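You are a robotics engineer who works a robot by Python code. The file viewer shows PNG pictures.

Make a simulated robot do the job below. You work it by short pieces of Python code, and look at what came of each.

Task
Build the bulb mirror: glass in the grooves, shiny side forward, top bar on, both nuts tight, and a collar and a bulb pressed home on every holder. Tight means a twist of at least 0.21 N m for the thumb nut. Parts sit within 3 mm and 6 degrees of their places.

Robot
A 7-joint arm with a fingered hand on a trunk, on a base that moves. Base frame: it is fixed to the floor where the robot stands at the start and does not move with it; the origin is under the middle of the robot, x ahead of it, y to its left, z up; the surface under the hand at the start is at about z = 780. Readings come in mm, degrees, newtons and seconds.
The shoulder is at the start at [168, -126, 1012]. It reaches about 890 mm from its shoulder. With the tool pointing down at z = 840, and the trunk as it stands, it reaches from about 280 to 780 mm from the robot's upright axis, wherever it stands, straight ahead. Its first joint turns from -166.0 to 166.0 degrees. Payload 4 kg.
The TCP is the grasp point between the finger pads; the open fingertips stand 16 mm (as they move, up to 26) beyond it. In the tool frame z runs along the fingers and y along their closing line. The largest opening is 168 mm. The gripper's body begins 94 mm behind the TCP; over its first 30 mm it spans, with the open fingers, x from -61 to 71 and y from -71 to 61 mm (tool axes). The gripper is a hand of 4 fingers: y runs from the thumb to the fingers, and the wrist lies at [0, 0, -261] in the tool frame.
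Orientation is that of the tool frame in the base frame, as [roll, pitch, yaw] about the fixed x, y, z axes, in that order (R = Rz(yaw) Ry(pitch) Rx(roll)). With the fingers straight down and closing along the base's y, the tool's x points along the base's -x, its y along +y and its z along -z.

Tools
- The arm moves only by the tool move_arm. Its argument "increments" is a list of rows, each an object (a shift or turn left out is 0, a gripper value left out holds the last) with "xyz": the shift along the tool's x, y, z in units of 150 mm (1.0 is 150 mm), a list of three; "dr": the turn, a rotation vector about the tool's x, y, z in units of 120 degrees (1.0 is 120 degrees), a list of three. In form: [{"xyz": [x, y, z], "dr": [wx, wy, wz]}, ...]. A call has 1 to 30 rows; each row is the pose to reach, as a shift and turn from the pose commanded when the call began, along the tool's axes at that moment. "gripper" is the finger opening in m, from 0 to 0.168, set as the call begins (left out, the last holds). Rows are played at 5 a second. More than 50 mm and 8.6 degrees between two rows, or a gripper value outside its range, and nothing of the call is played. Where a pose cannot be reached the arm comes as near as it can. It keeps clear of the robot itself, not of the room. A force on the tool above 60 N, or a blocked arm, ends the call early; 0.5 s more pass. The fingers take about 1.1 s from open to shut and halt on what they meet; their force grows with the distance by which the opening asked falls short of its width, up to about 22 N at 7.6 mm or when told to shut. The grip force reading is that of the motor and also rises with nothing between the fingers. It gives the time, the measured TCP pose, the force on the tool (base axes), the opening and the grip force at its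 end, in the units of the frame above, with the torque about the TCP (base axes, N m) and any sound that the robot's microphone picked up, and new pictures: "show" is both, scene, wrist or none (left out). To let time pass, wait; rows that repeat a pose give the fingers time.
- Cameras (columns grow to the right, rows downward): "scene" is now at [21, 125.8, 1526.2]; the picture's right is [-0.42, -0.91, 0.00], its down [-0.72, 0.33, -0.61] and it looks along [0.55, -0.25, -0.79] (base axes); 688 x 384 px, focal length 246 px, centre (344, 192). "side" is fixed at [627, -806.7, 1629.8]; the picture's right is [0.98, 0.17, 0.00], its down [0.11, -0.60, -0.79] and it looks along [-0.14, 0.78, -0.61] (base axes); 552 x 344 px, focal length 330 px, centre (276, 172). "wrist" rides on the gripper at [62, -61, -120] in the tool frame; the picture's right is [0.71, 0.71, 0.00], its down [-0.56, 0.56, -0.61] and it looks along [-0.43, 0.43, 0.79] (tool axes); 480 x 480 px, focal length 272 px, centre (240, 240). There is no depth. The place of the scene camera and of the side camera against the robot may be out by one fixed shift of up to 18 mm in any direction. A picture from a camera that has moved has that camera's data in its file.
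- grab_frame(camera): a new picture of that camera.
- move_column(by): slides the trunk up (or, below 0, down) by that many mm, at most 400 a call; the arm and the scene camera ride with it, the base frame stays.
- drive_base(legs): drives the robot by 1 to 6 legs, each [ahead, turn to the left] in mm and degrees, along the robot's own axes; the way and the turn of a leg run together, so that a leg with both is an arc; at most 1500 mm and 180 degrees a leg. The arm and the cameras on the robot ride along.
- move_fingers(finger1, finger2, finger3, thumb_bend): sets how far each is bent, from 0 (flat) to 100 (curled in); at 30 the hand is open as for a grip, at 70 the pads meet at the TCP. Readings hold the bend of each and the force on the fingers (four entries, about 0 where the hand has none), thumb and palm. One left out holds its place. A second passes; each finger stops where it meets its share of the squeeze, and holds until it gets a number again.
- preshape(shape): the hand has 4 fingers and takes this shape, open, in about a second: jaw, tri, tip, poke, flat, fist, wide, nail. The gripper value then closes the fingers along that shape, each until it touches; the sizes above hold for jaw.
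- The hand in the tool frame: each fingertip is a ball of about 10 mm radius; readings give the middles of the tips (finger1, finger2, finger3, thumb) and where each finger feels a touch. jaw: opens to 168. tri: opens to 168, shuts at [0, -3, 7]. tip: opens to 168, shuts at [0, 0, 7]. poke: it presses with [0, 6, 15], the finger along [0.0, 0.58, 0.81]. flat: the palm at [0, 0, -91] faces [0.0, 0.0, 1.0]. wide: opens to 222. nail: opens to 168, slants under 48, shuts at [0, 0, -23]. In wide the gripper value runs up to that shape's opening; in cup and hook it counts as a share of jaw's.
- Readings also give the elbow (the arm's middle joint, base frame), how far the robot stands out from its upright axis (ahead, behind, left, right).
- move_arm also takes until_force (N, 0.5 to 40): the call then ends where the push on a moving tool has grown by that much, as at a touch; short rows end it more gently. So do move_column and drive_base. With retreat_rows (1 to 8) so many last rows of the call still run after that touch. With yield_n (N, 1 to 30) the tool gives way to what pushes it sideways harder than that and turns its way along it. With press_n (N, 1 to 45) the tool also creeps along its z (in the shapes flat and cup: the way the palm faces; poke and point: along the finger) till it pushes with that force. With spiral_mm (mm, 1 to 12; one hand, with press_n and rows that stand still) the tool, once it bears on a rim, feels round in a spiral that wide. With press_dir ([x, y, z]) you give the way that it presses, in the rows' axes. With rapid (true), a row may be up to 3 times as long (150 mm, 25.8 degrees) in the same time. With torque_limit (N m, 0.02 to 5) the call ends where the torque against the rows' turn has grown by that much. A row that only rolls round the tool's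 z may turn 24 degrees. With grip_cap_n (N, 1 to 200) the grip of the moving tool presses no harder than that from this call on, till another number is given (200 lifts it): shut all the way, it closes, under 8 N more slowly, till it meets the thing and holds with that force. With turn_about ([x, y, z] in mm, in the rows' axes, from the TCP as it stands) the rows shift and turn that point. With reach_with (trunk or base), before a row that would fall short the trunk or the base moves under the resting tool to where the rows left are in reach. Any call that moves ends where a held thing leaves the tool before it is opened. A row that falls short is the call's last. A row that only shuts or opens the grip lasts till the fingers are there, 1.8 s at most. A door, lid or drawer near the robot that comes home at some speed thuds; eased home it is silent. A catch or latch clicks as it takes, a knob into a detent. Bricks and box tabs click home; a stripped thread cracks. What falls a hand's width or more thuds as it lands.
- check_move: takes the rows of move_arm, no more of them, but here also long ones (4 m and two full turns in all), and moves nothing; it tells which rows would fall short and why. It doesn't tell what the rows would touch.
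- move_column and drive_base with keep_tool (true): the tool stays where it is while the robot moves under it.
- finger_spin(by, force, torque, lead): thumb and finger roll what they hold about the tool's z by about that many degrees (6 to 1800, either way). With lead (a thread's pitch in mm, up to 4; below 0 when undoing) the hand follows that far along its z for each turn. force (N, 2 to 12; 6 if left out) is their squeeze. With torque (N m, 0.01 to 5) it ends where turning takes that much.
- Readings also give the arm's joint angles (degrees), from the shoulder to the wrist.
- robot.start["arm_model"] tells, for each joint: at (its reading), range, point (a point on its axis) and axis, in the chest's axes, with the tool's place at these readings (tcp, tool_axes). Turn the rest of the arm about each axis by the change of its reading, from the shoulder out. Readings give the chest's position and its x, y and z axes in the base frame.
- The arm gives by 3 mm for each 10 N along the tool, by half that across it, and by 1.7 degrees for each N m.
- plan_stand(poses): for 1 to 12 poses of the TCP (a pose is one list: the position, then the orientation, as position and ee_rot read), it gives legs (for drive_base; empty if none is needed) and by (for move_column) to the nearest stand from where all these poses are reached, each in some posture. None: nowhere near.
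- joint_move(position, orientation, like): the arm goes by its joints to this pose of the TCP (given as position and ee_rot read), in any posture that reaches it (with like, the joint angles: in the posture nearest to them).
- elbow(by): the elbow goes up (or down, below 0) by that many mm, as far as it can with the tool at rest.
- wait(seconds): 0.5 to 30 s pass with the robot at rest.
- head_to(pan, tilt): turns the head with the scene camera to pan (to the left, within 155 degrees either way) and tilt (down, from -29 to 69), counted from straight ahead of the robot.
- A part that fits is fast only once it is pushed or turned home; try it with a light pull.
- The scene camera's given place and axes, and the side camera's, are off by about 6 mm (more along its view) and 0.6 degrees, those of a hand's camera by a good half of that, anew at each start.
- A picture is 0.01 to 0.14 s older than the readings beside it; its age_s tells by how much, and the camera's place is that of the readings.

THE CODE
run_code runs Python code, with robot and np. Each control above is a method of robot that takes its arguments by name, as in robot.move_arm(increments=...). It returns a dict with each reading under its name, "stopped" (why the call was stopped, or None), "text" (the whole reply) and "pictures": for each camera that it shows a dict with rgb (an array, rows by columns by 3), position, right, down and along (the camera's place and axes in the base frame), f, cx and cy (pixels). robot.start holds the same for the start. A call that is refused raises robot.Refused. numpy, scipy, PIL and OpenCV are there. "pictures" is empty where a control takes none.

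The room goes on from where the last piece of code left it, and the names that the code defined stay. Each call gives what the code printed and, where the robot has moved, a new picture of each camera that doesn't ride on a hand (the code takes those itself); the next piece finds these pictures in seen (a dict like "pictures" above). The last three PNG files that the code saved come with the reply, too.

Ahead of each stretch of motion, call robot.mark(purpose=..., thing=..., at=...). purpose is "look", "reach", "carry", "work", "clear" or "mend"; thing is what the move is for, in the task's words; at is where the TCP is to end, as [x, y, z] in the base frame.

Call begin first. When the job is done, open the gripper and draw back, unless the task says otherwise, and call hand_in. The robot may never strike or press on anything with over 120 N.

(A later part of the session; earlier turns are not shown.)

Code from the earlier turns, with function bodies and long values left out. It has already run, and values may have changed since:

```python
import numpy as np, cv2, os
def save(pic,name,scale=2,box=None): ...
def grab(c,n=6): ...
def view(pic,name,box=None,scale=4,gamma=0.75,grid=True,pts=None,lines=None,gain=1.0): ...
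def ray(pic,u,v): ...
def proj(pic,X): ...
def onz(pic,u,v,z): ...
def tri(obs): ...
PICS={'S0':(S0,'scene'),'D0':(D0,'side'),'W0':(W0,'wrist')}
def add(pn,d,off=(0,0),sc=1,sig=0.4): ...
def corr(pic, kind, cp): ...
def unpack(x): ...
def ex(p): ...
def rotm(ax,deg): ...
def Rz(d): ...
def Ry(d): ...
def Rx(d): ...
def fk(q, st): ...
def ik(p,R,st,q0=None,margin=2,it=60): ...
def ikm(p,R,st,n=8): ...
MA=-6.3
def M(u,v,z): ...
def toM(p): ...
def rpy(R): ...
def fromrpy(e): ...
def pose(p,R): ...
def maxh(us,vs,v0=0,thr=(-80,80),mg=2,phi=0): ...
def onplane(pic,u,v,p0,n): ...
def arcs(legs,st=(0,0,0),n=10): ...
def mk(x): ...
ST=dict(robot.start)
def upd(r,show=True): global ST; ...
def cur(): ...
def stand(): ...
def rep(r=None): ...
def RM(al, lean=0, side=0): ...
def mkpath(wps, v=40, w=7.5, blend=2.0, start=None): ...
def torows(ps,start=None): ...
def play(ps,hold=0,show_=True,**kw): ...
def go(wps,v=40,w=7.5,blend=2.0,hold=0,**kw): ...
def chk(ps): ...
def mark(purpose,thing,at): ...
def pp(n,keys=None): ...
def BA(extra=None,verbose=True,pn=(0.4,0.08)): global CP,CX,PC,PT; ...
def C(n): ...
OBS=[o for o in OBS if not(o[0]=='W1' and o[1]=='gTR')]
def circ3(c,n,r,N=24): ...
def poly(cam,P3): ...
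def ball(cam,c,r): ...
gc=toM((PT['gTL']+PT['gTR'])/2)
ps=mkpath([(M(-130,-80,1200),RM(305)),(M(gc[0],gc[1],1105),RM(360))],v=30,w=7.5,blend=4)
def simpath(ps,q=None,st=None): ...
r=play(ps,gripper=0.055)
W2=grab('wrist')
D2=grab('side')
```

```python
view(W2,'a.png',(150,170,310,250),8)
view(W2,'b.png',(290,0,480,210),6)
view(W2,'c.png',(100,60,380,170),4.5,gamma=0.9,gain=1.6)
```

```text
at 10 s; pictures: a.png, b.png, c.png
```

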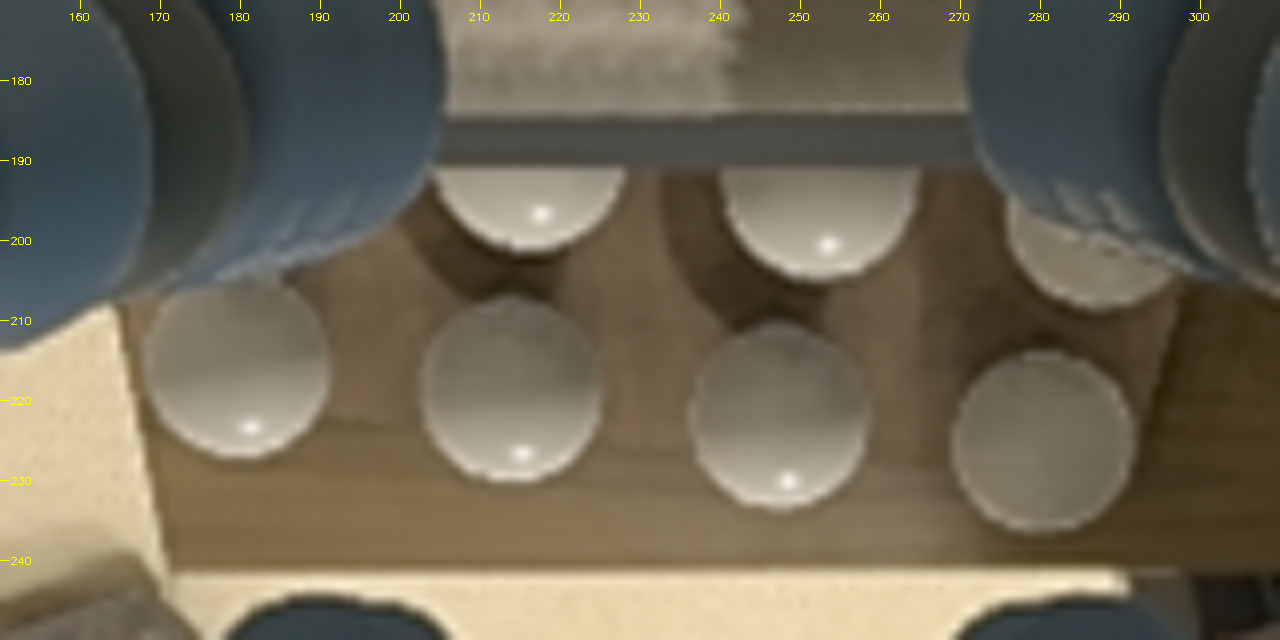

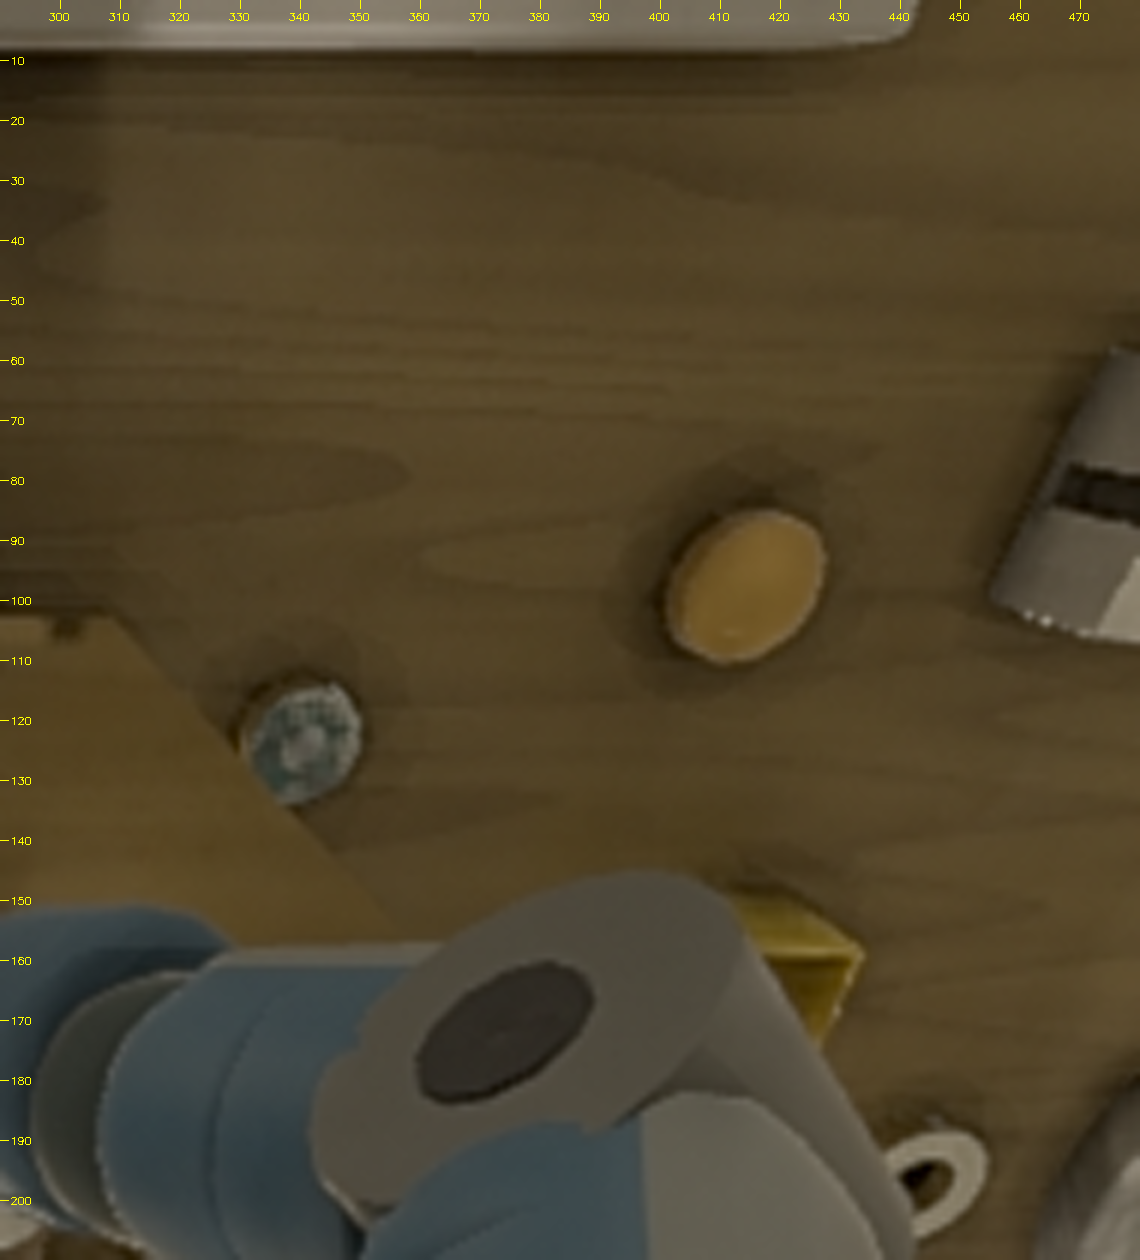

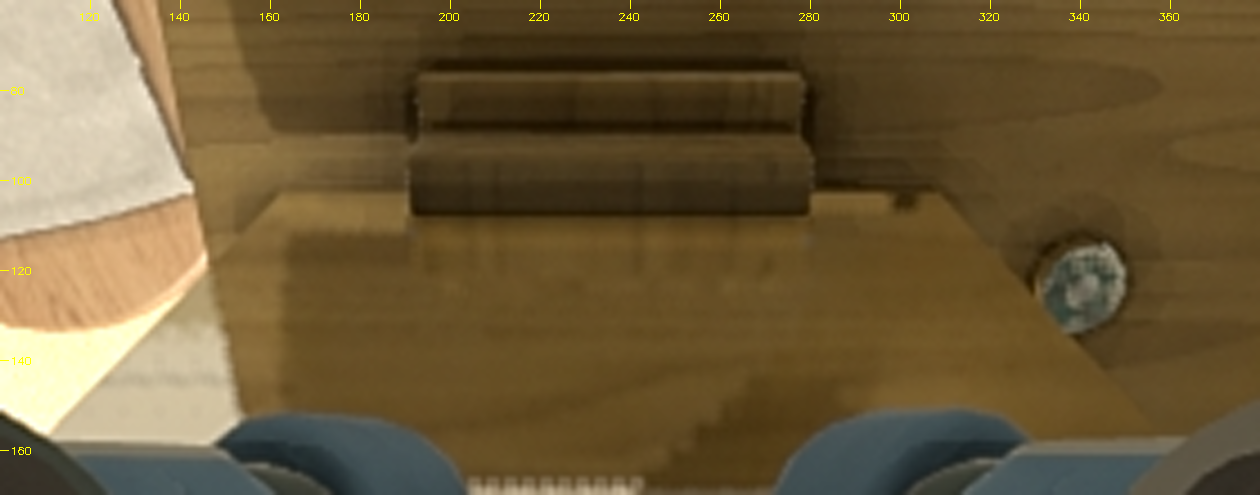

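```python
add('W2',dict(b8=(239,367),b7=(512,390),b6=(779,415),b5=(1043,442),b3=(529,155),b2=(820,184)),(150,170),8,0.35)
add('W2',dict(nA=(307,742),gold=(747,584)),(290,0),6,0.6)
BA(ex)
for k in sorted(PT):
    if k[0] not in 'c': print(k,toM(PT[k]))
w2=C('W2')
for z in (1051,1054): print('top edge',[toM(onz(w2,u,v,z)) for u,v in [(210,184.4),(268,184.1),(210,190.8),(268,190.8)]])
for z in (788,792): print('bottom corners',[toM(onz(w2,100+u/4.5,60+v/4.5,z)) for u,v in [(277,193),(940,191)]])
ug=toM(onz(w2,240,184.3,1053))[0]
print('side edges',[toM(onplane(w2,100+u/4.5,60+v/4.5,M(ug,0,0),Rz(MA)[:,0])) for u,v in [(277,193),(207,262),(52,428),(940,191),(1060,330),(1155,428)]])
print('bulb r',[ (px/8/2)/272*((PT[k]-w2['position'])@w2['along']) for k,px in [('b7',180),('b6',180),('b5',182)]])
```

```text
{'scene': (array([-0.78, -1.15, -0.75]), array([ 0.17, -0.14,  0.2 ])), 'side': (array([-0.73,  1.86,  5.19]), array([-0.25,  0.22,  0.1 ])), 'wrist': (array([ 1.12,  0.57, -0.62]), array([-0.11,  0.3 ,  0.09])), 'shift': array([ 0.89,  2.66, -7.89])}
rms 0.3169875014111765
L1 [ -27.7  126.2 1042. ]
L2 [-27.7 126.5 962.2]
R1 [ -28.2 -123.6 1042.6]
R2 [ -28.1 -123.6  962.9]
R3 [ -27.6 -123.1  881.9]
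TR [  76.9 -142.3  804.5]
b1 [-284.9  -14.8  826.4]
b2 [-278.2   44.8  826.5]
b3 [-271.2  104.5  826.5]
b4 [-263.5  163.6  826.4]
b5 [-344.2   -7.5  826.4]
b6 [-337.1   52.1  826.3]
b7 [-329.9  111.5  826.4]
b8 [-323.2  170.8  826.4]
fbB [ -42.8 -161.7  783.3]
fbT [ -43.7 -161.9  821.6]
gBR [-152.4  -32.   793.4]
gTL [-151.2  177.5 1052.6]
gTR [-151.5  -33.9 1054.4]
gold [-142.3 -186.3  794.6]
hL [ 99.1  38.7 825.7]
hR [  98.2 -231.3  826.6]
nA [-178.3  -87.4  796.1]
nB [  10.4 -287.3  795.7]
pRif [ -19.8  -98.9 1083.8]
pRof [ -19.1 -148.1 1082.9]
sL [  -4.2  136.8 1138.7]
sLb [  -3.2  136.1 1083.5]
sR [  -3.5 -133.1 1138.1]
sRb [  -4.1 -133.5 1084. ]
top edge [array([-150.3,   88.2, 1051. ]), array([-150.2,   46.9, 1051. ]), array([-155.4,   88.6, 1051. ]), array([-155.5,   46.5, 1051. ])]
top edge [array([-148.8,   87.9, 1054. ]), array([-148.7,   47.2, 1054. ]), array([-153.8,   88.2, 1054. ]), array([-153.9,   46.9, 1054. ])]
bottom corners [array([-150.6,  180.8,  788. ]), array([-150.1,  -36.2,  788. ])]
bottom corners [array([-149.8,  179.8,  792. ]), array([-149.3,  -35.3,  792. ])]
side edges [array([-149.3,  179.1,  794.5]), array([-149.3,  179.5,  877.9]), array([-149.3,  177.4,  997.5]), array([-149.3,  -35.3,  791.8]), array([-149.3,  -33.3,  937.4]), array([-149.3,  -34.4,  998.2])]
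bulb r [np.float64(19.90480066478886), np.float64(20.101644375433956), np.float64(20.520845503333323)]
at 10 s; pictures: none, as the robot has not moved
```

```python
def stay(n=1,**kw):
    r=upd(robot.move_arm(increments=[{'xyz':[0,0,0]}]*n,**kw)); return r
r=go([(M(-151.7,71.8,1075),RM(360),25),(M(-151.7,71.8,971),RM(360),20)],blend=3)
if not r['stopped'] and np.linalg.norm(r['wrist_force'])<3:
    r=stay(2,gripper=0.0)
    print(r['text'])
W3=grab('wrist'); view(W3,'a.png',None,2.4)
```

```text
t 12.7 M [-151.8   72.4  969.2] rpy [-179.6, 0.0, -51.5] F [-1.0, -0.4, 0.2] T [-0.01, -0.01, 0.01] w 54.7 gf 0.2 stop None
   q [21.0, -75.9, 7.2, 116.4, 0.3, 56.0, -159.1] chest [256.1, -109.8, 1103.5] ff [0.0, 0.0, 0.0, 0.0, 0.1, 0.1]
   extra {"joints allow a turn about the tool's z of": [340.0, -10.0]}
t 15.4 M [-150.7   72.   970.6] rpy [-179.7, 0.0, -51.5] F [-0.4, 0.0, -0.1] T [-0.04, -0.01, 0.02] w 11.6 gf 22.3 stop None
   q [21.0, -75.8, 7.3, 116.5, 0.4, 56.0, -159.1] chest [256.3, -109.7, 1103.5] ff [19.7, 20.1, 18.5, 0.1, 18.1, 0.0]
   extra {'mean force': [0.03, -0.05, 0.06], 'touch': [[9.6, 3.6, 6.3], [3.8, 8.4, 6.7], [-7.9, -4.0, 5.8], [-3.8, -8.9, 4.6]], "joints allow a turn about the tool's z of": [340.0, -10.0]}
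clock: 15.4
position: [641.9, 132.9, 970.6]
ee_rot: [-179.7, 0.0, -51.5]
wrist_force: [-0.4, 0.0, -0.1]
mean force: [0.03, -0.05, 0.06]
wrist_torque: [-0.04, -0.01, 0.02]
width: 11.6
gripper_force: 22.3
shape: jaw
bend: [68.0, 69.0, 69.0, 67.0]
finger forces: [19.7, 20.1, 18.5, 0.1, 18.1, 0.0]
fingertips: [[12.3, 0.1, 6.0], [-0.3, 11.8, 5.7], [-12.5, -0.1, 5.8], [-0.8, -13.2, 5.0]]
touch: [[9.6, 3.6, 6.3], [3.8, 8.4, 6.7], [-7.9, -4.0, 5.8], [-3.8, -8.9, 4.6]]
joint angles: [21.0, -75.8, 7.3, 116.5, 0.4, 56.0, -159.1]
elbow: [509.8, -92.4, 1358.8]
joints allow a turn about the tool's z of: [340.0, -10.0]
trunk travel left (down, up): [-588.0, 2.0]
robot x, y, heading: [254.0, -107.3, 4.8]
stands out: [518.0, 262.0, 268.0, 267.0]
chest position: [256.3, -109.7, 1103.5]
chest axes: [[0.9964, 0.0852, -0.0002], [-0.0852, 0.9964, -0.0002], [0.0002, 0.0002, 1.0]]
head pan, tilt: [-24.6, 52.5]
at 15 s; pictures: scene, side, a.png
```

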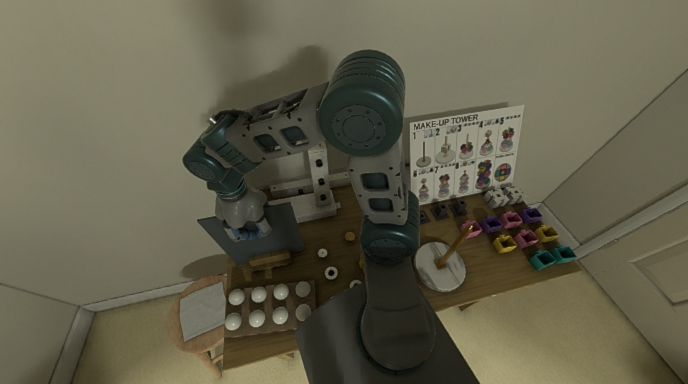

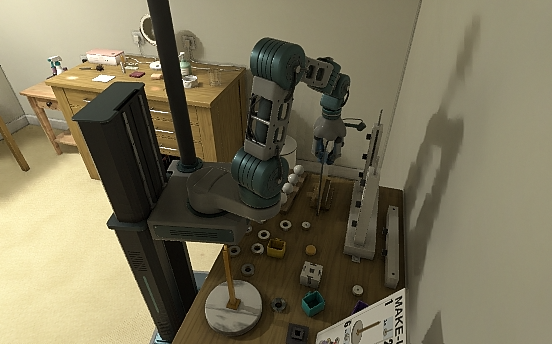

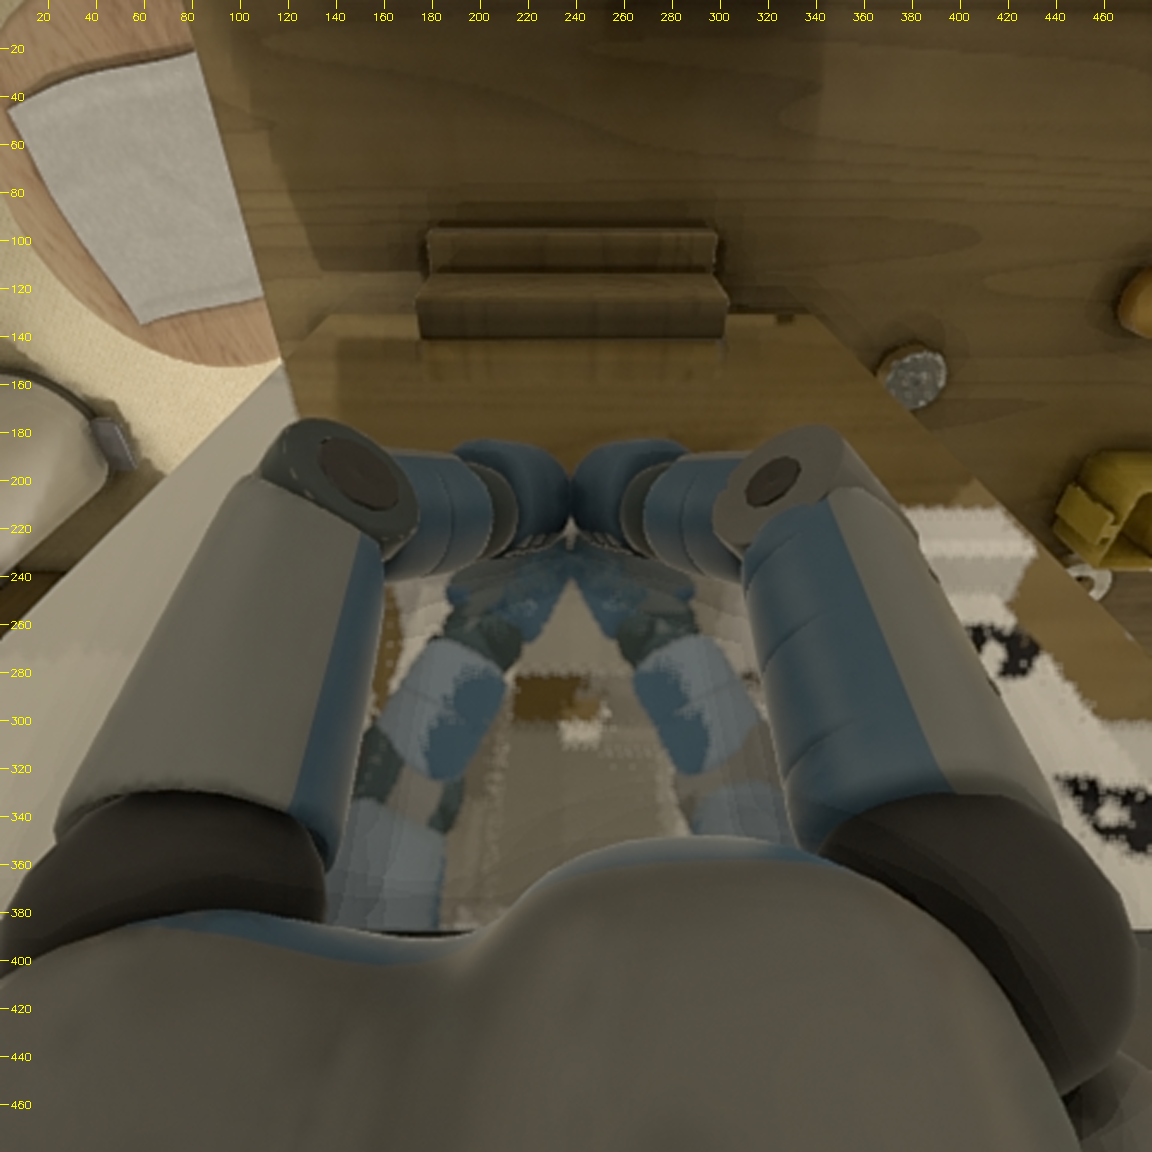

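```python
PICS['W3']=(W3,'wrist')
p,R=cur(); G0=(p.copy(),R.copy())
mark('carry','glass',M(-4,1.5,1000))
r=go([(p+[0,0,15],R,8),(p+[0,0,80],R,20)],blend=2)
print(r['fingertips'],r.get('touch'))
W4=grab('wrist'); view(W4,'a.png',(60,60,420,240),3.5,gain=1.3)
view(W3,'b.png',(60,60,420,240),3.5,gain=1.3)
```

```text
t 18.0 M [-151.3   73.6 1049.6] rpy [-179.6, 0.0, -51.4] F [0.0, 0.4, -5.0] T [0.01, 0.01, 0.0] w 11.6 gf 21.9 stop None
   q [18.7, -73.3, 0.5, 107.7, 0.6, 71.4, -159.5] chest [256.3, -109.6, 1103.5] ff [19.8, 19.8, 19.2, 0.0, 18.5, 0.0]
   extra {'touch': [[9.1, 4.0, 6.1], [3.5, 7.6, 6.2], [-8.0, -3.7, 5.7], [-4.4, -8.2, 4.3]], "joints allow a turn about the tool's z of": [340.0, -10.0]}
[[12.3, 0.1, 6.0], [-0.3, 11.8, 5.7], [-12.5, -0.1, 5.8], [-0.8, -13.2, 5.0]] [[9.1, 4.0, 6.1], [3.5, 7.6, 6.2], [-8.0, -3.7, 5.7], [-4.4, -8.2, 4.3]]
at 18 s; pictures: scene, side, a.png, b.png
```

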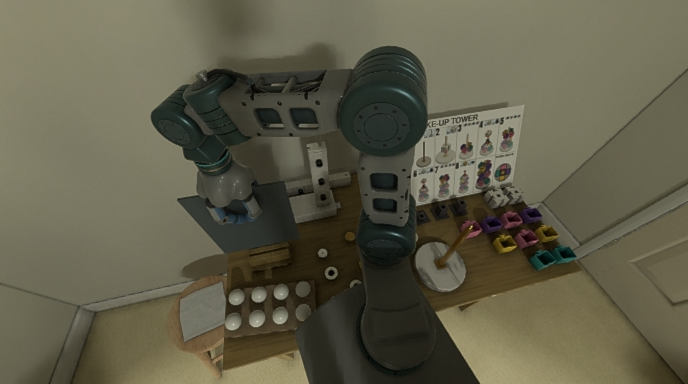

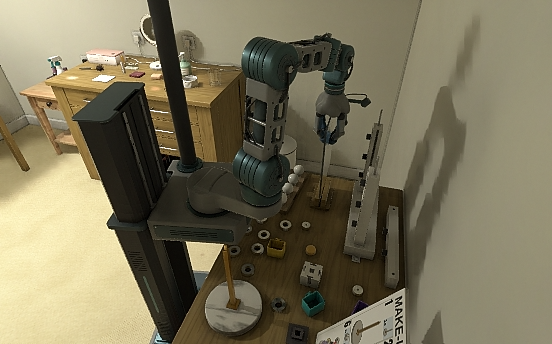

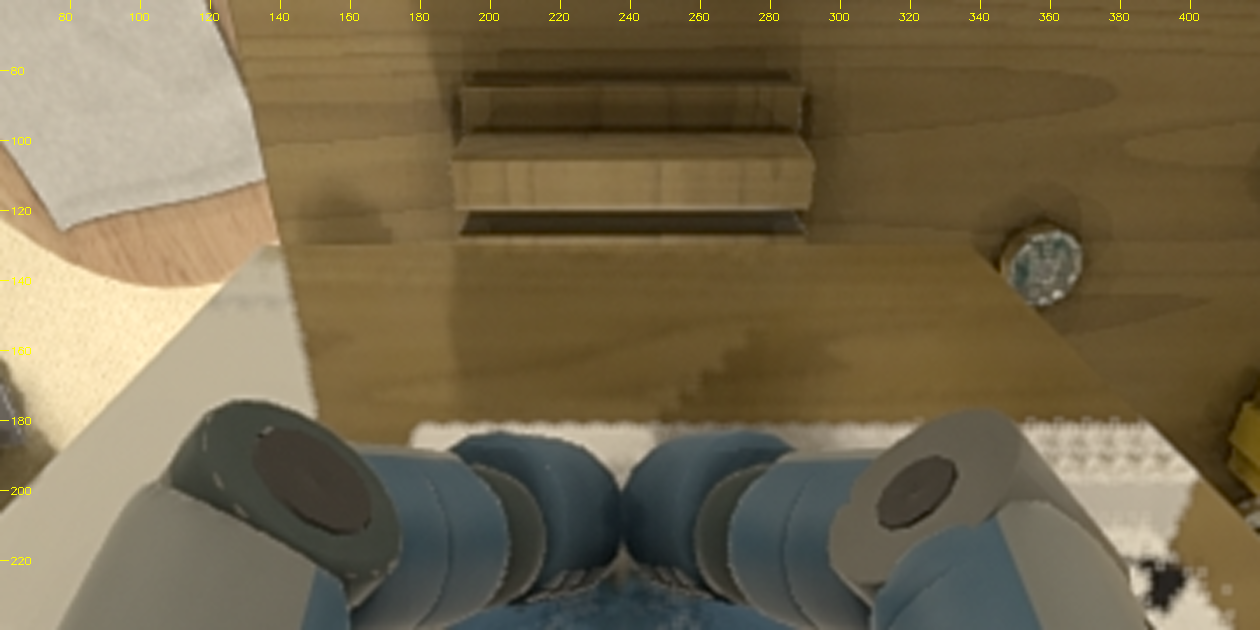

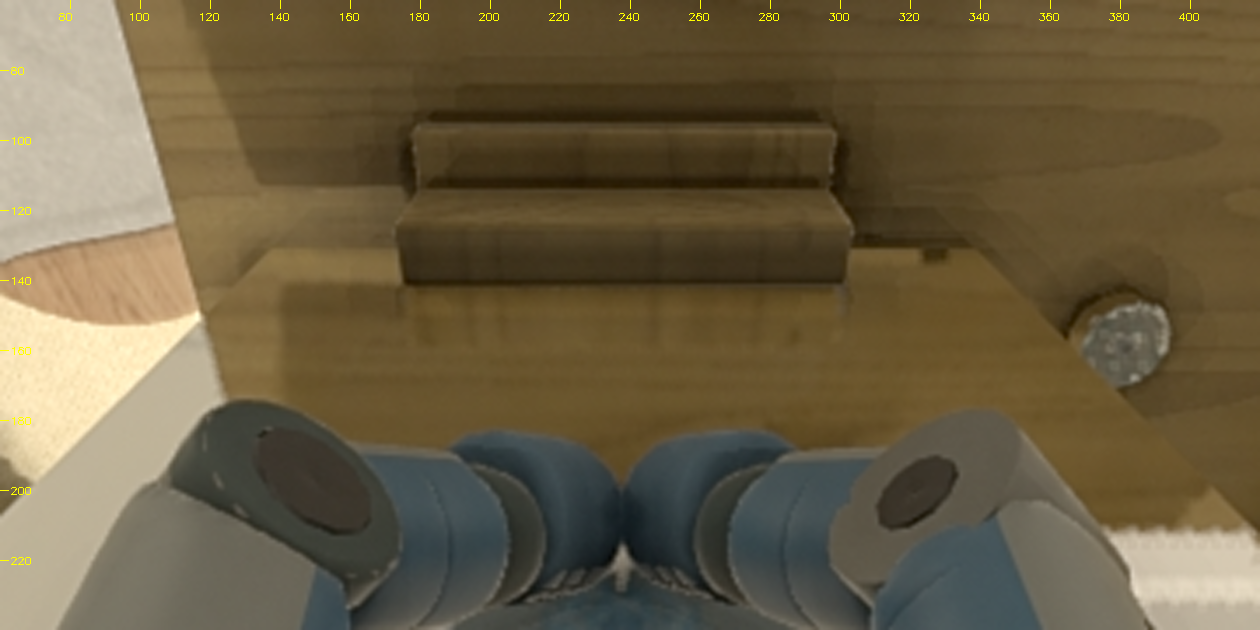

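```python
ps=mkpath([(M(-152,60,1110),RM(285)),(M(-140,25,1190),RM(205,1)),(M(-95,3,1255),RM(180,5),18),(M(-50,1.5,1271),RM(180,6),15)],v=25,w=7.8,blend=3)
print(len(ps)); chk(ps); sp=simpath(ps); print(sp[::3]); print(sp[-1])
# clearance of the glass corners to the posts and the shoulder
for (p,R),q in list(zip(ps,sp))[::2]:
    e=R@np.array([1,1,0])/np.sqrt(2); pts=[toM(p+e*t+R[:,2]*179) for t in (-106,106)]
    sh=toM(fk(q[:7],stand())[2][2])
    print(pts[0],pts[1],'sh',min(np.linalg.norm((x-sh)[:2]) for x in pts).round())
```

```text
31
every row is in reach
fingertips at the last pose, as now bent (base frame): [[728.0, 61.0, 1264.0], [745.0, 59.0, 1266.0], [744.0, 41.0, 1266.0], [725.0, 43.0, 1265.0]]
[[  18.4  -73.3    0.3  107.6    0.5   71.7 -157.9    0.1]
 [  17.5  -72.    -1.3  106.6    0.6   74.5 -140.7    0. ]
 [  16.   -70.1   -3.3  105.     0.7   78.1 -118.2    0.1]
 [  14.4  -67.7   -5.2  103.3    0.4   81.8  -95.6    0. ]
 [  12.9  -65.2   -7.3  101.3    1.5   85.9  -74.6    0.1]
 [   2.8  -43.8  -13.1  102.2  -21.4   90.5  -39.9    0.3]
 [   1.8  -45.2  -14.9   99.2   -5.7   95.2  -30.2    0.1]
 [  -0.5  -39.1  -15.5   94.2   -6.   100.3  -12.1    0. ]
 [  -1.5  -31.3  -12.4   82.7   -8.9  106.9    0.5    0. ]
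 [  -1.1  -26.3   -5.5   70.    -9.5  111.4    2.2    0. ]
 [  -0.5  -24.6   -1.1   63.6   -9.1  112.9   -0.5    0.1]]
[ -0.5 -24.6  -1.1  63.6  -9.1 112.9  -0.5   0.1]
[-147.6  180.2  872.3] [-153.3  -31.7  871.3] sh 230.0
[-129.4  176.1  880.3] [-171.7  -31.6  879.3] sh 219.0
[-102.9  163.7  892.6] [-198.8  -25.3  891.8] sh 209.0
[-79.8 144.6 904.9] [-222.5  -12.2  904.3] sh 211.0
[-61.9 119.9 917.2] [-241.1    6.6  916.9] sh 222.0
[-50.1  90.7 930. ] [-252.9   29.   929.8] sh 239.0
[-43.5  57.2 944.8] [-255.5   51.6  944.2] sh 258.0
[-43.7  22.4 960.5] [-249.5   73.3  959.4] sh 276.0
[-51.2 -10.7 976.1] [-236.    93.1  974.6] sh 275.0
[-65.3 -40.3 991.5] [-216.   108.9  989.9] sh 256.0
[ -82.8  -64.4 1007.9] [-189.5  118.8 1006.2] sh 228.0
[ -87.7  -82.  1031.3] [-151.9  120.1 1029.5] sh 215.0
[ -82.2  -95.6 1059.1] [-107.7  114.8 1058. ] sh 215.0
[ -66.8 -102.8 1079.4] [ -69.2  109.2 1079.3] sh 228.0
[ -41.5 -104.2 1089.5] [ -41.5  107.8 1089.5] sh 252.0
[ -31.3 -104.5 1093. ] [ -31.3  107.5 1093. ] sh 262.0
at 18 s; pictures: scene, side
```

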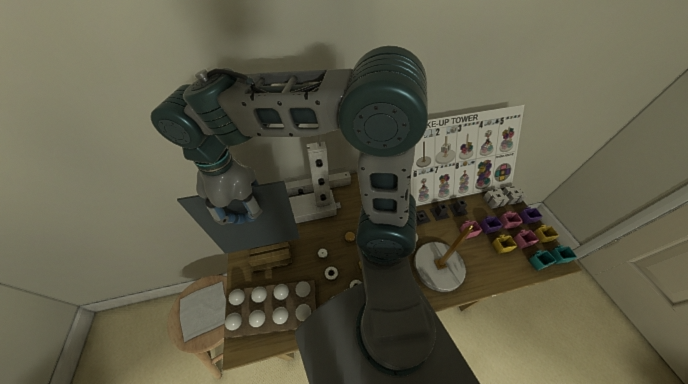

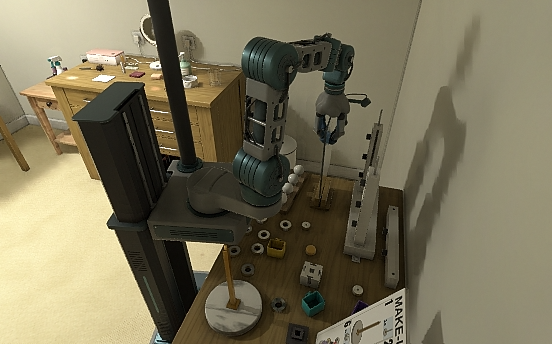

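```python
ps=mkpath([(M(-152,60,1110),RM(285)),(M(-140,25,1190),RM(205,1)),(M(-95,3,1255),RM(180,5),19),(M(-50,1.5,1271),RM(180,6),16)],v=25,w=8.1,blend=3)
print(len(ps))
r=play(ps)
W5=grab('wrist'); PICS['W5']=(W5,'wrist'); view(W5,'a.png',(0,30,480,300),2.7,gain=1.2,pts=pp('W5'))
D5=grab('side'); view(D5,'b.png',(320,30,420,200),7,gain=1.2)
S5=grab('scene'); view(S5,'c.png',(160,60,360,230),6,gain=1.2)
```

```text
30
t 24.7 M [ -48.7    1.  1271.1] rpy [175.7, 4.3, 128.9] F [0.4, -0.2, -5.2] T [-0.01, 0.02, 0.0] w 11.5 gf 22.4 stop None
   q [1.1, -26.6, -0.2, 62.5, -9.2, 113.1, -0.3] chest [256.2, -109.8, 1103.4] ff [24.6, 23.7, 21.4, 0.0, 20.1, 0.0]
   extra {'touch': [[9.3, 4.5, 6.3], [3.8, 8.3, 6.0], [-8.2, -3.7, 6.0], [-4.3, -9.7, 4.9]], "joints allow a turn about the tool's z of": [200.0, -180.0]}
at 25 s; pictures: scene, side, a.png, b.png, c.png
```

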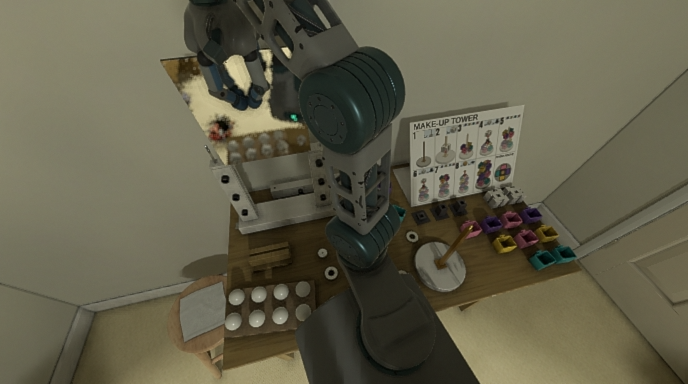

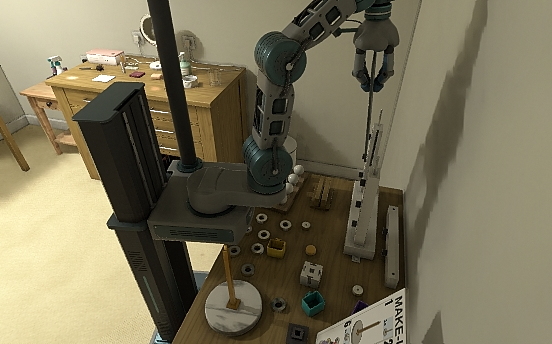

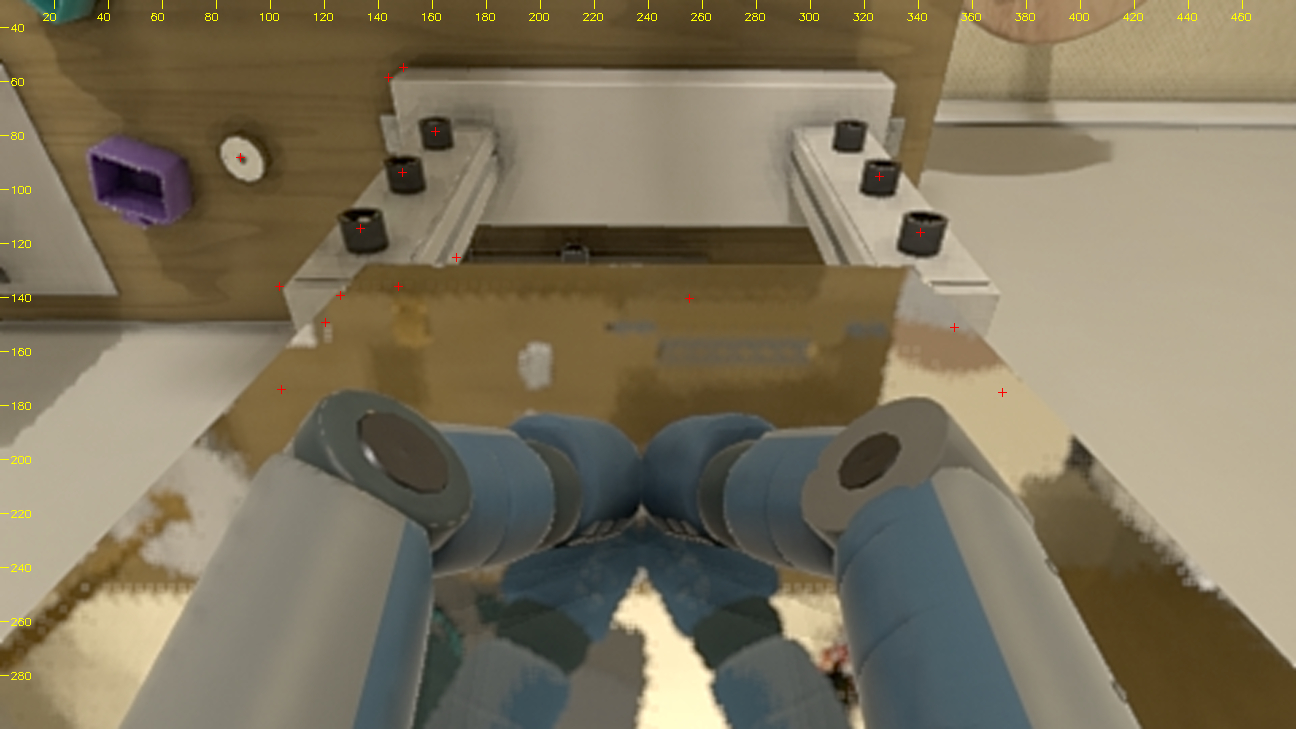

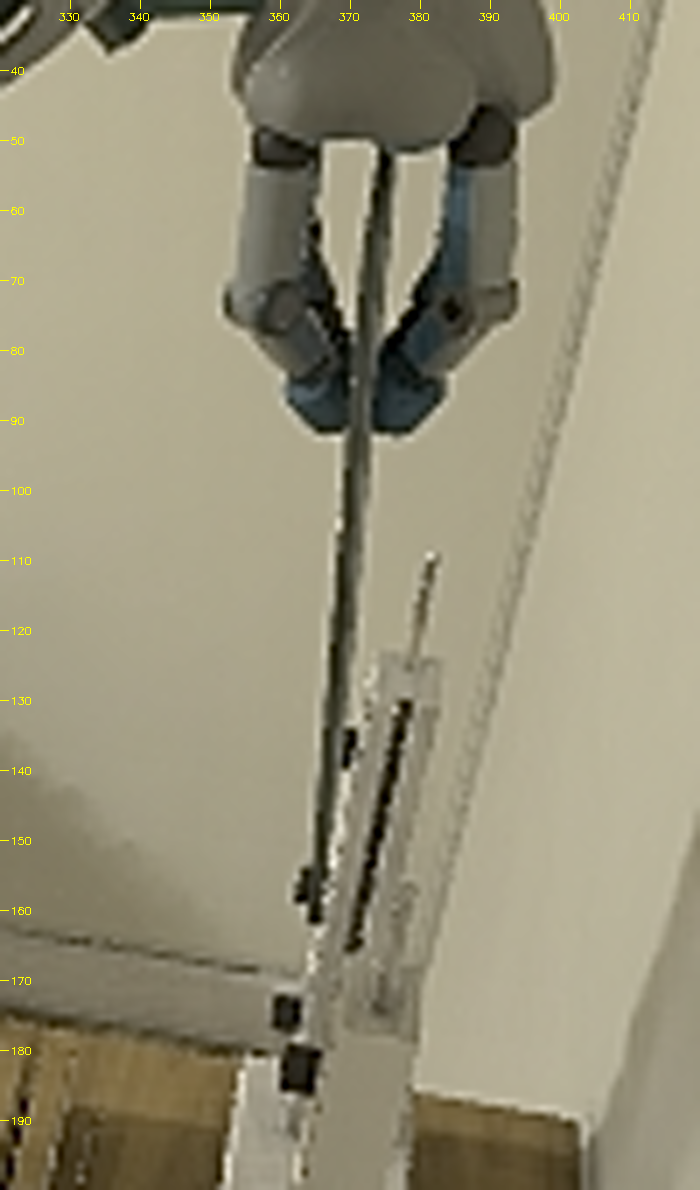

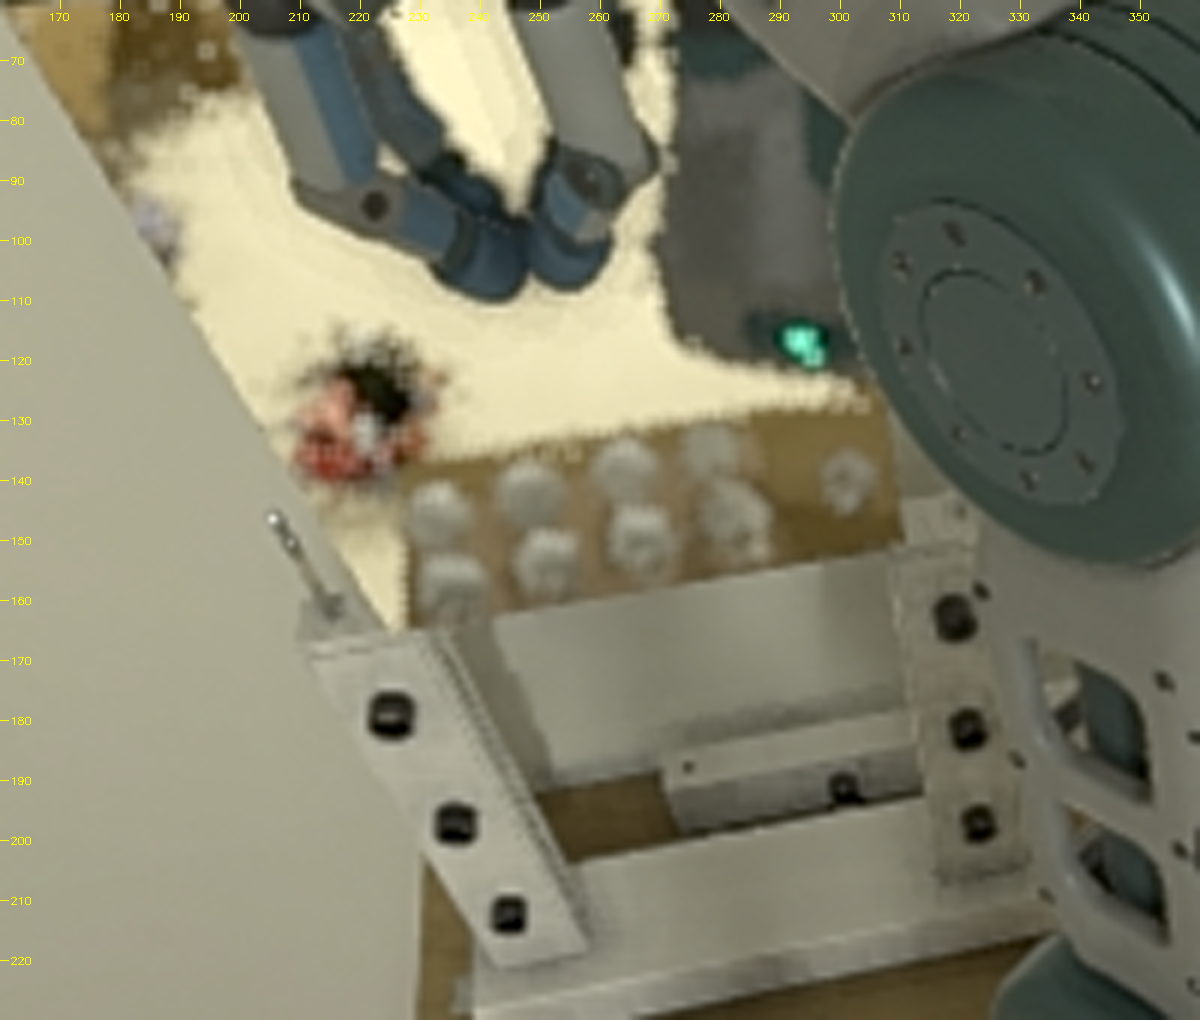

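```python
PICS['D5']=(D5,'side');PICS['S5']=(S5,'scene')
view(W5,'a.png',(75,45,205,165),10,gamma=1.0,gain=1.4)
view(W5,'b.png',(270,45,400,165),10,gamma=1.0,gain=1.4)
view(D5,'c.png',(350,105,395,190),15,gamma=1.0,gain=1.3)
```

```text
at 25 s; pictures: a.png, b.png, c.png
```

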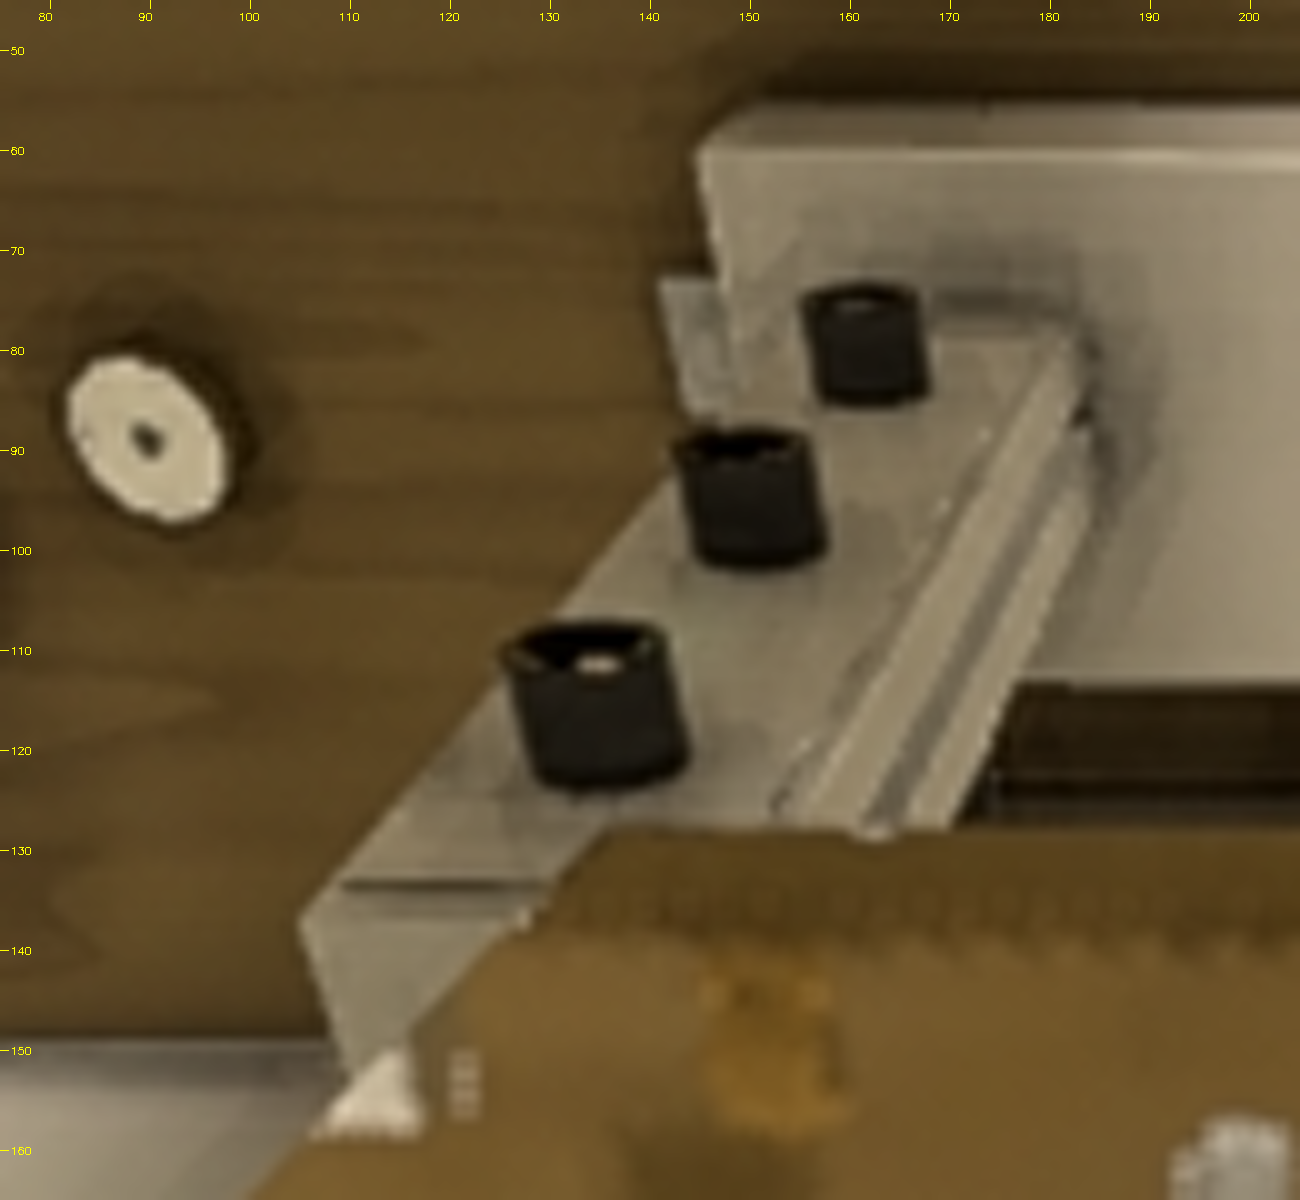

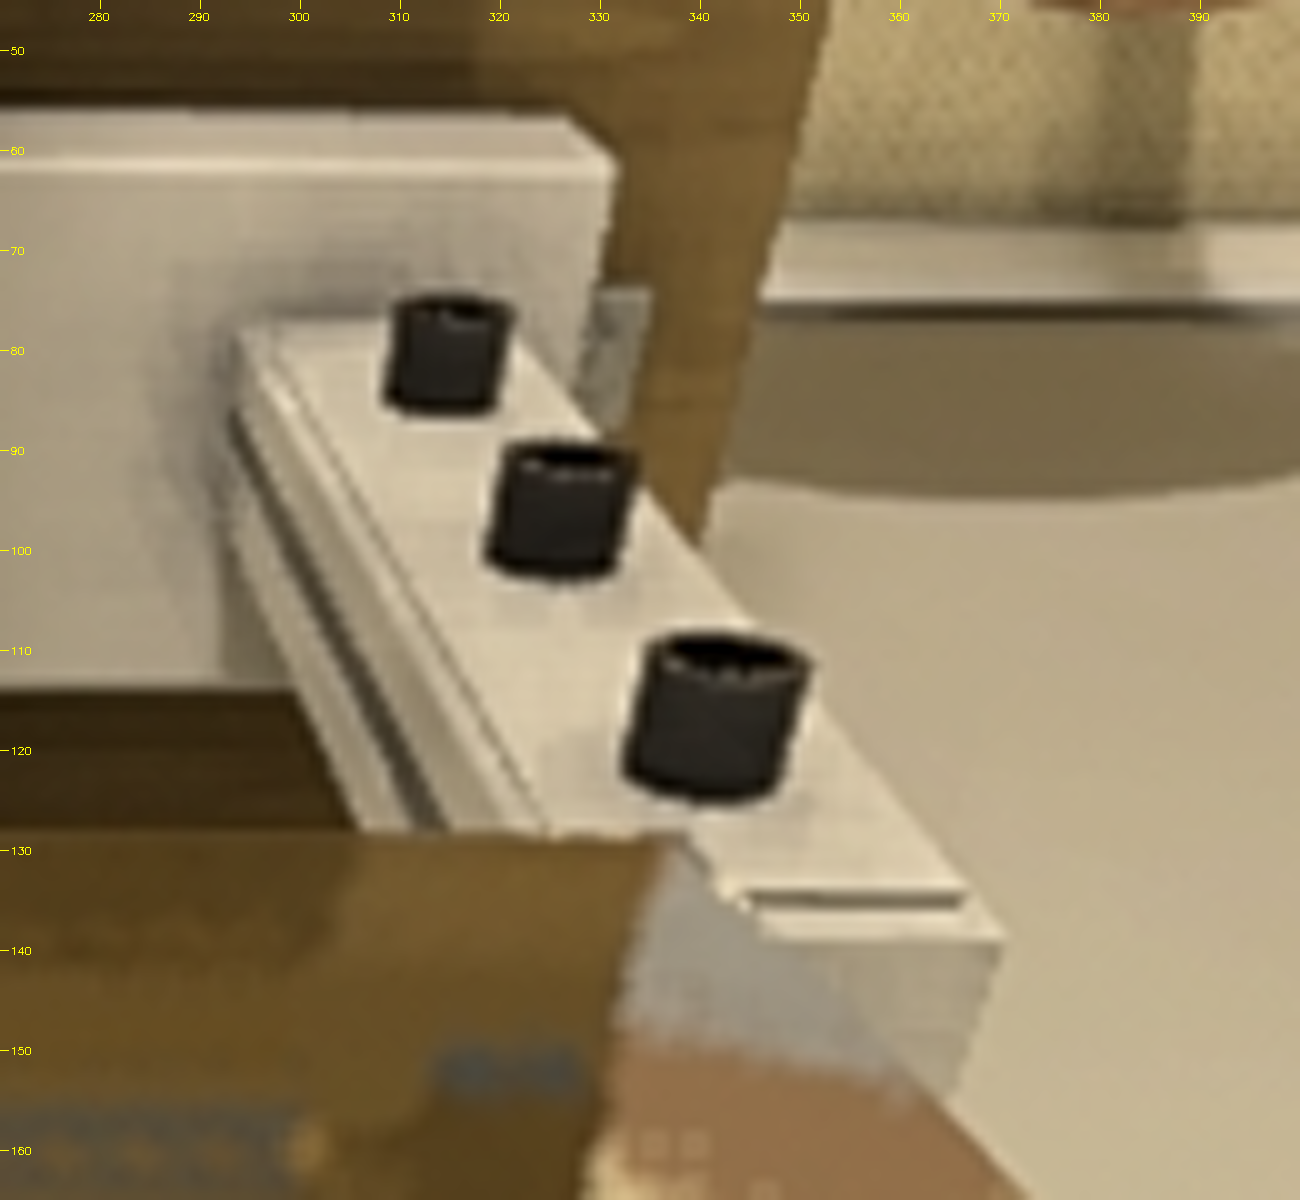

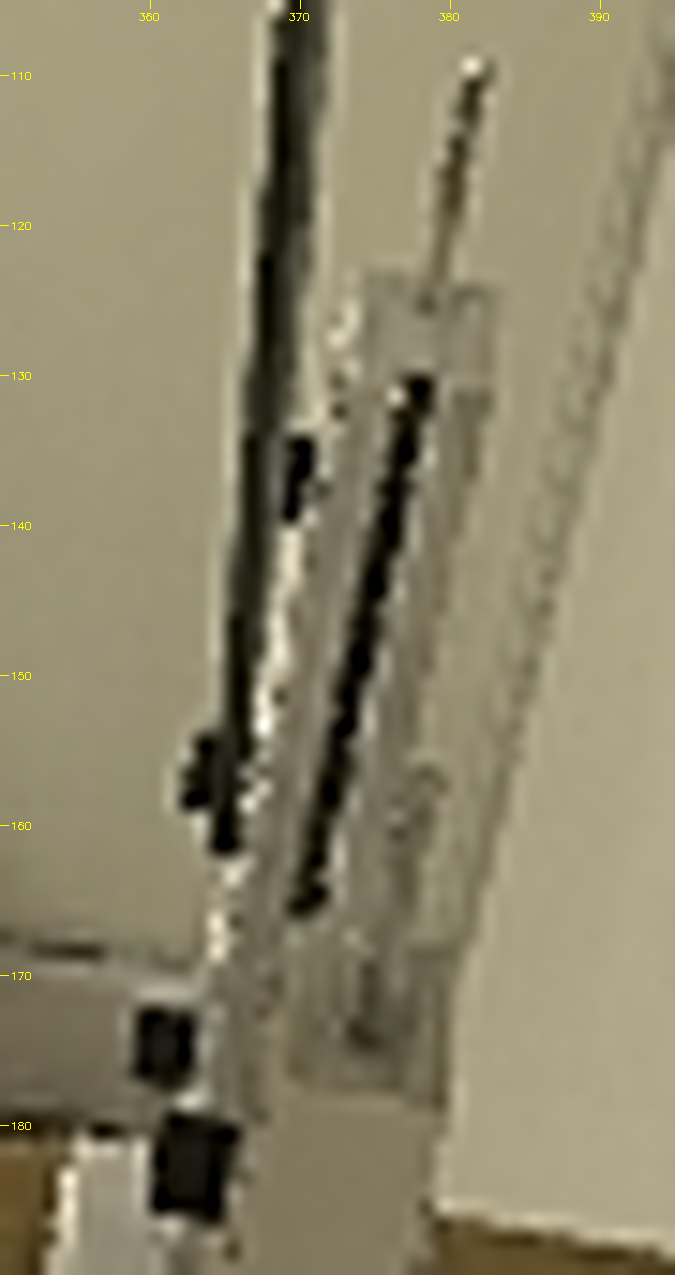

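```python
add('W5',dict(R1=(596,705),R2=(751,498),R3=(866,345),nB=(148,440),pRof=(298,922)),(75,45),10,0.35)
add('W5',dict(L1=(716,717),L2=(561,510),L3=(448,355),pLof=(1008,937)),(270,45),10,0.35)
add('S5',dict(L3=(509,915),L2=(456,824),L1=(392,716),R1=(956,617),R2=(968,729),R3=(978,824),pLof=(296,642),TL=(843,789),hL=(688,767)),(160,60),6,0.5)
add('D0',dict(TL=(511,786)),(300,100),6,0.6)
OBS=[(o[0],'L3')+o[2:] if False else o for o in OBS]
def ex(p):
    zs=np.array([p['c%d'%i][2] for i in range(1,9)]); zb=np.array([p['b%d'%i][2] for i in range(1,9)])
    e=[(zs-zs.mean())/0.3,(zb-zb.mean())/0.3]
    for a,b in [('L1','R1'),('L2','R2'),('L3','R3'),('sL','sR'),('sLb','sRb'),('pLof','pRof'),('hL','hR'),('nA','nB'),('TL','TR'),('sLb','pLof')]:
        e.append([(p[a][2]-p[b][2])/0.2])
    for a,b in [('L1','L2'),('L1','L3'),('R1','R2'),('R1','R3'),('sL','sLb'),('sR','sRb')]: e.append((p[a][:2]-p[b][:2])/0.2)
    return np.concatenate(e)
BA(ex)
for k in sorted(PT):
    if k[0] not in 'bcg': print(k,toM(PT[k]))
w5=C('W5');d5=C('D5')
X,e=tri([(w5,135.7,127.7),(d5,364.3,161.8)]); print('near corner front face',toM(X),e)
for z in (X[2]-2,X[2],X[2]+2): print(toM(onz(w5,135.7,127.7,z)),toM(onz(w5,338.3,128.6,z)))
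p,R=cur(); print('nominal bottom',toM(p+R[:,2]*178.6), 'tilt',toM(p+R[:,2]*100)-toM(p))
```

```text
{'scene': (array([-1.21, -0.6 , -1.87]), array([ 0.18, -0.08,  0.15])), 'side': (array([-0.23,  2.49,  3.45]), array([-0.24,  0.17,  0.12])), 'wrist': (array([ 0.7 ,  0.69, -1.12]), array([-0.07,  0.29,  0.08])), 'shift': array([ 1.49,  2.98, -7.9 ])}
rms 0.318802724962228
L1 [ -27.4  126.8 1041.8]
L2 [-27.4 126.8 961.8]
L3 [-27.4 126.8 881.5]
R1 [ -27.2 -123.3 1041.8]
R2 [ -27.2 -123.3  961.8]
R3 [ -27.2 -123.3  881.5]
TL [ 77.2 -50.9 803.7]
TR [  77.7 -142.4  803.7]
fbB [ -42.2 -161.8  782.4]
fbT [ -43.1 -162.   820.8]
hL [ 99.4  38.7 825.5]
hR [  99.2 -231.5  825.5]
nA [-177.9  -87.3  795. ]
nB [  11.1 -287.6  795. ]
pLof [ -18.2  151.1 1082.9]
pRif [ -19.   -98.5 1083.3]
pRof [ -18.2 -147.9 1082.9]
sL [  -3.   137.4 1138. ]
sLb [  -3.   137.4 1082.9]
sR [  -2.9 -132.9 1138. ]
sRb [  -2.9 -132.9 1082.9]
near corner front face [ -34.1 -104.8 1098.3] [array([0.3, 0.9]), array([-0.3,  0.1])]
[ -34.3 -105.6 1096.3] [ -34.7  106.4 1096.3]
[ -35.1 -104.9 1098.3] [ -35.5  105.7 1098.3]
[ -35.9 -104.1 1100.3] [ -36.3  105.  1100.3]
nominal bottom [ -29.8    1.1 1093.5] tilt [ 10.6   0.1 -99.4]
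at 25 s; pictures: none, as the robot has not moved
```

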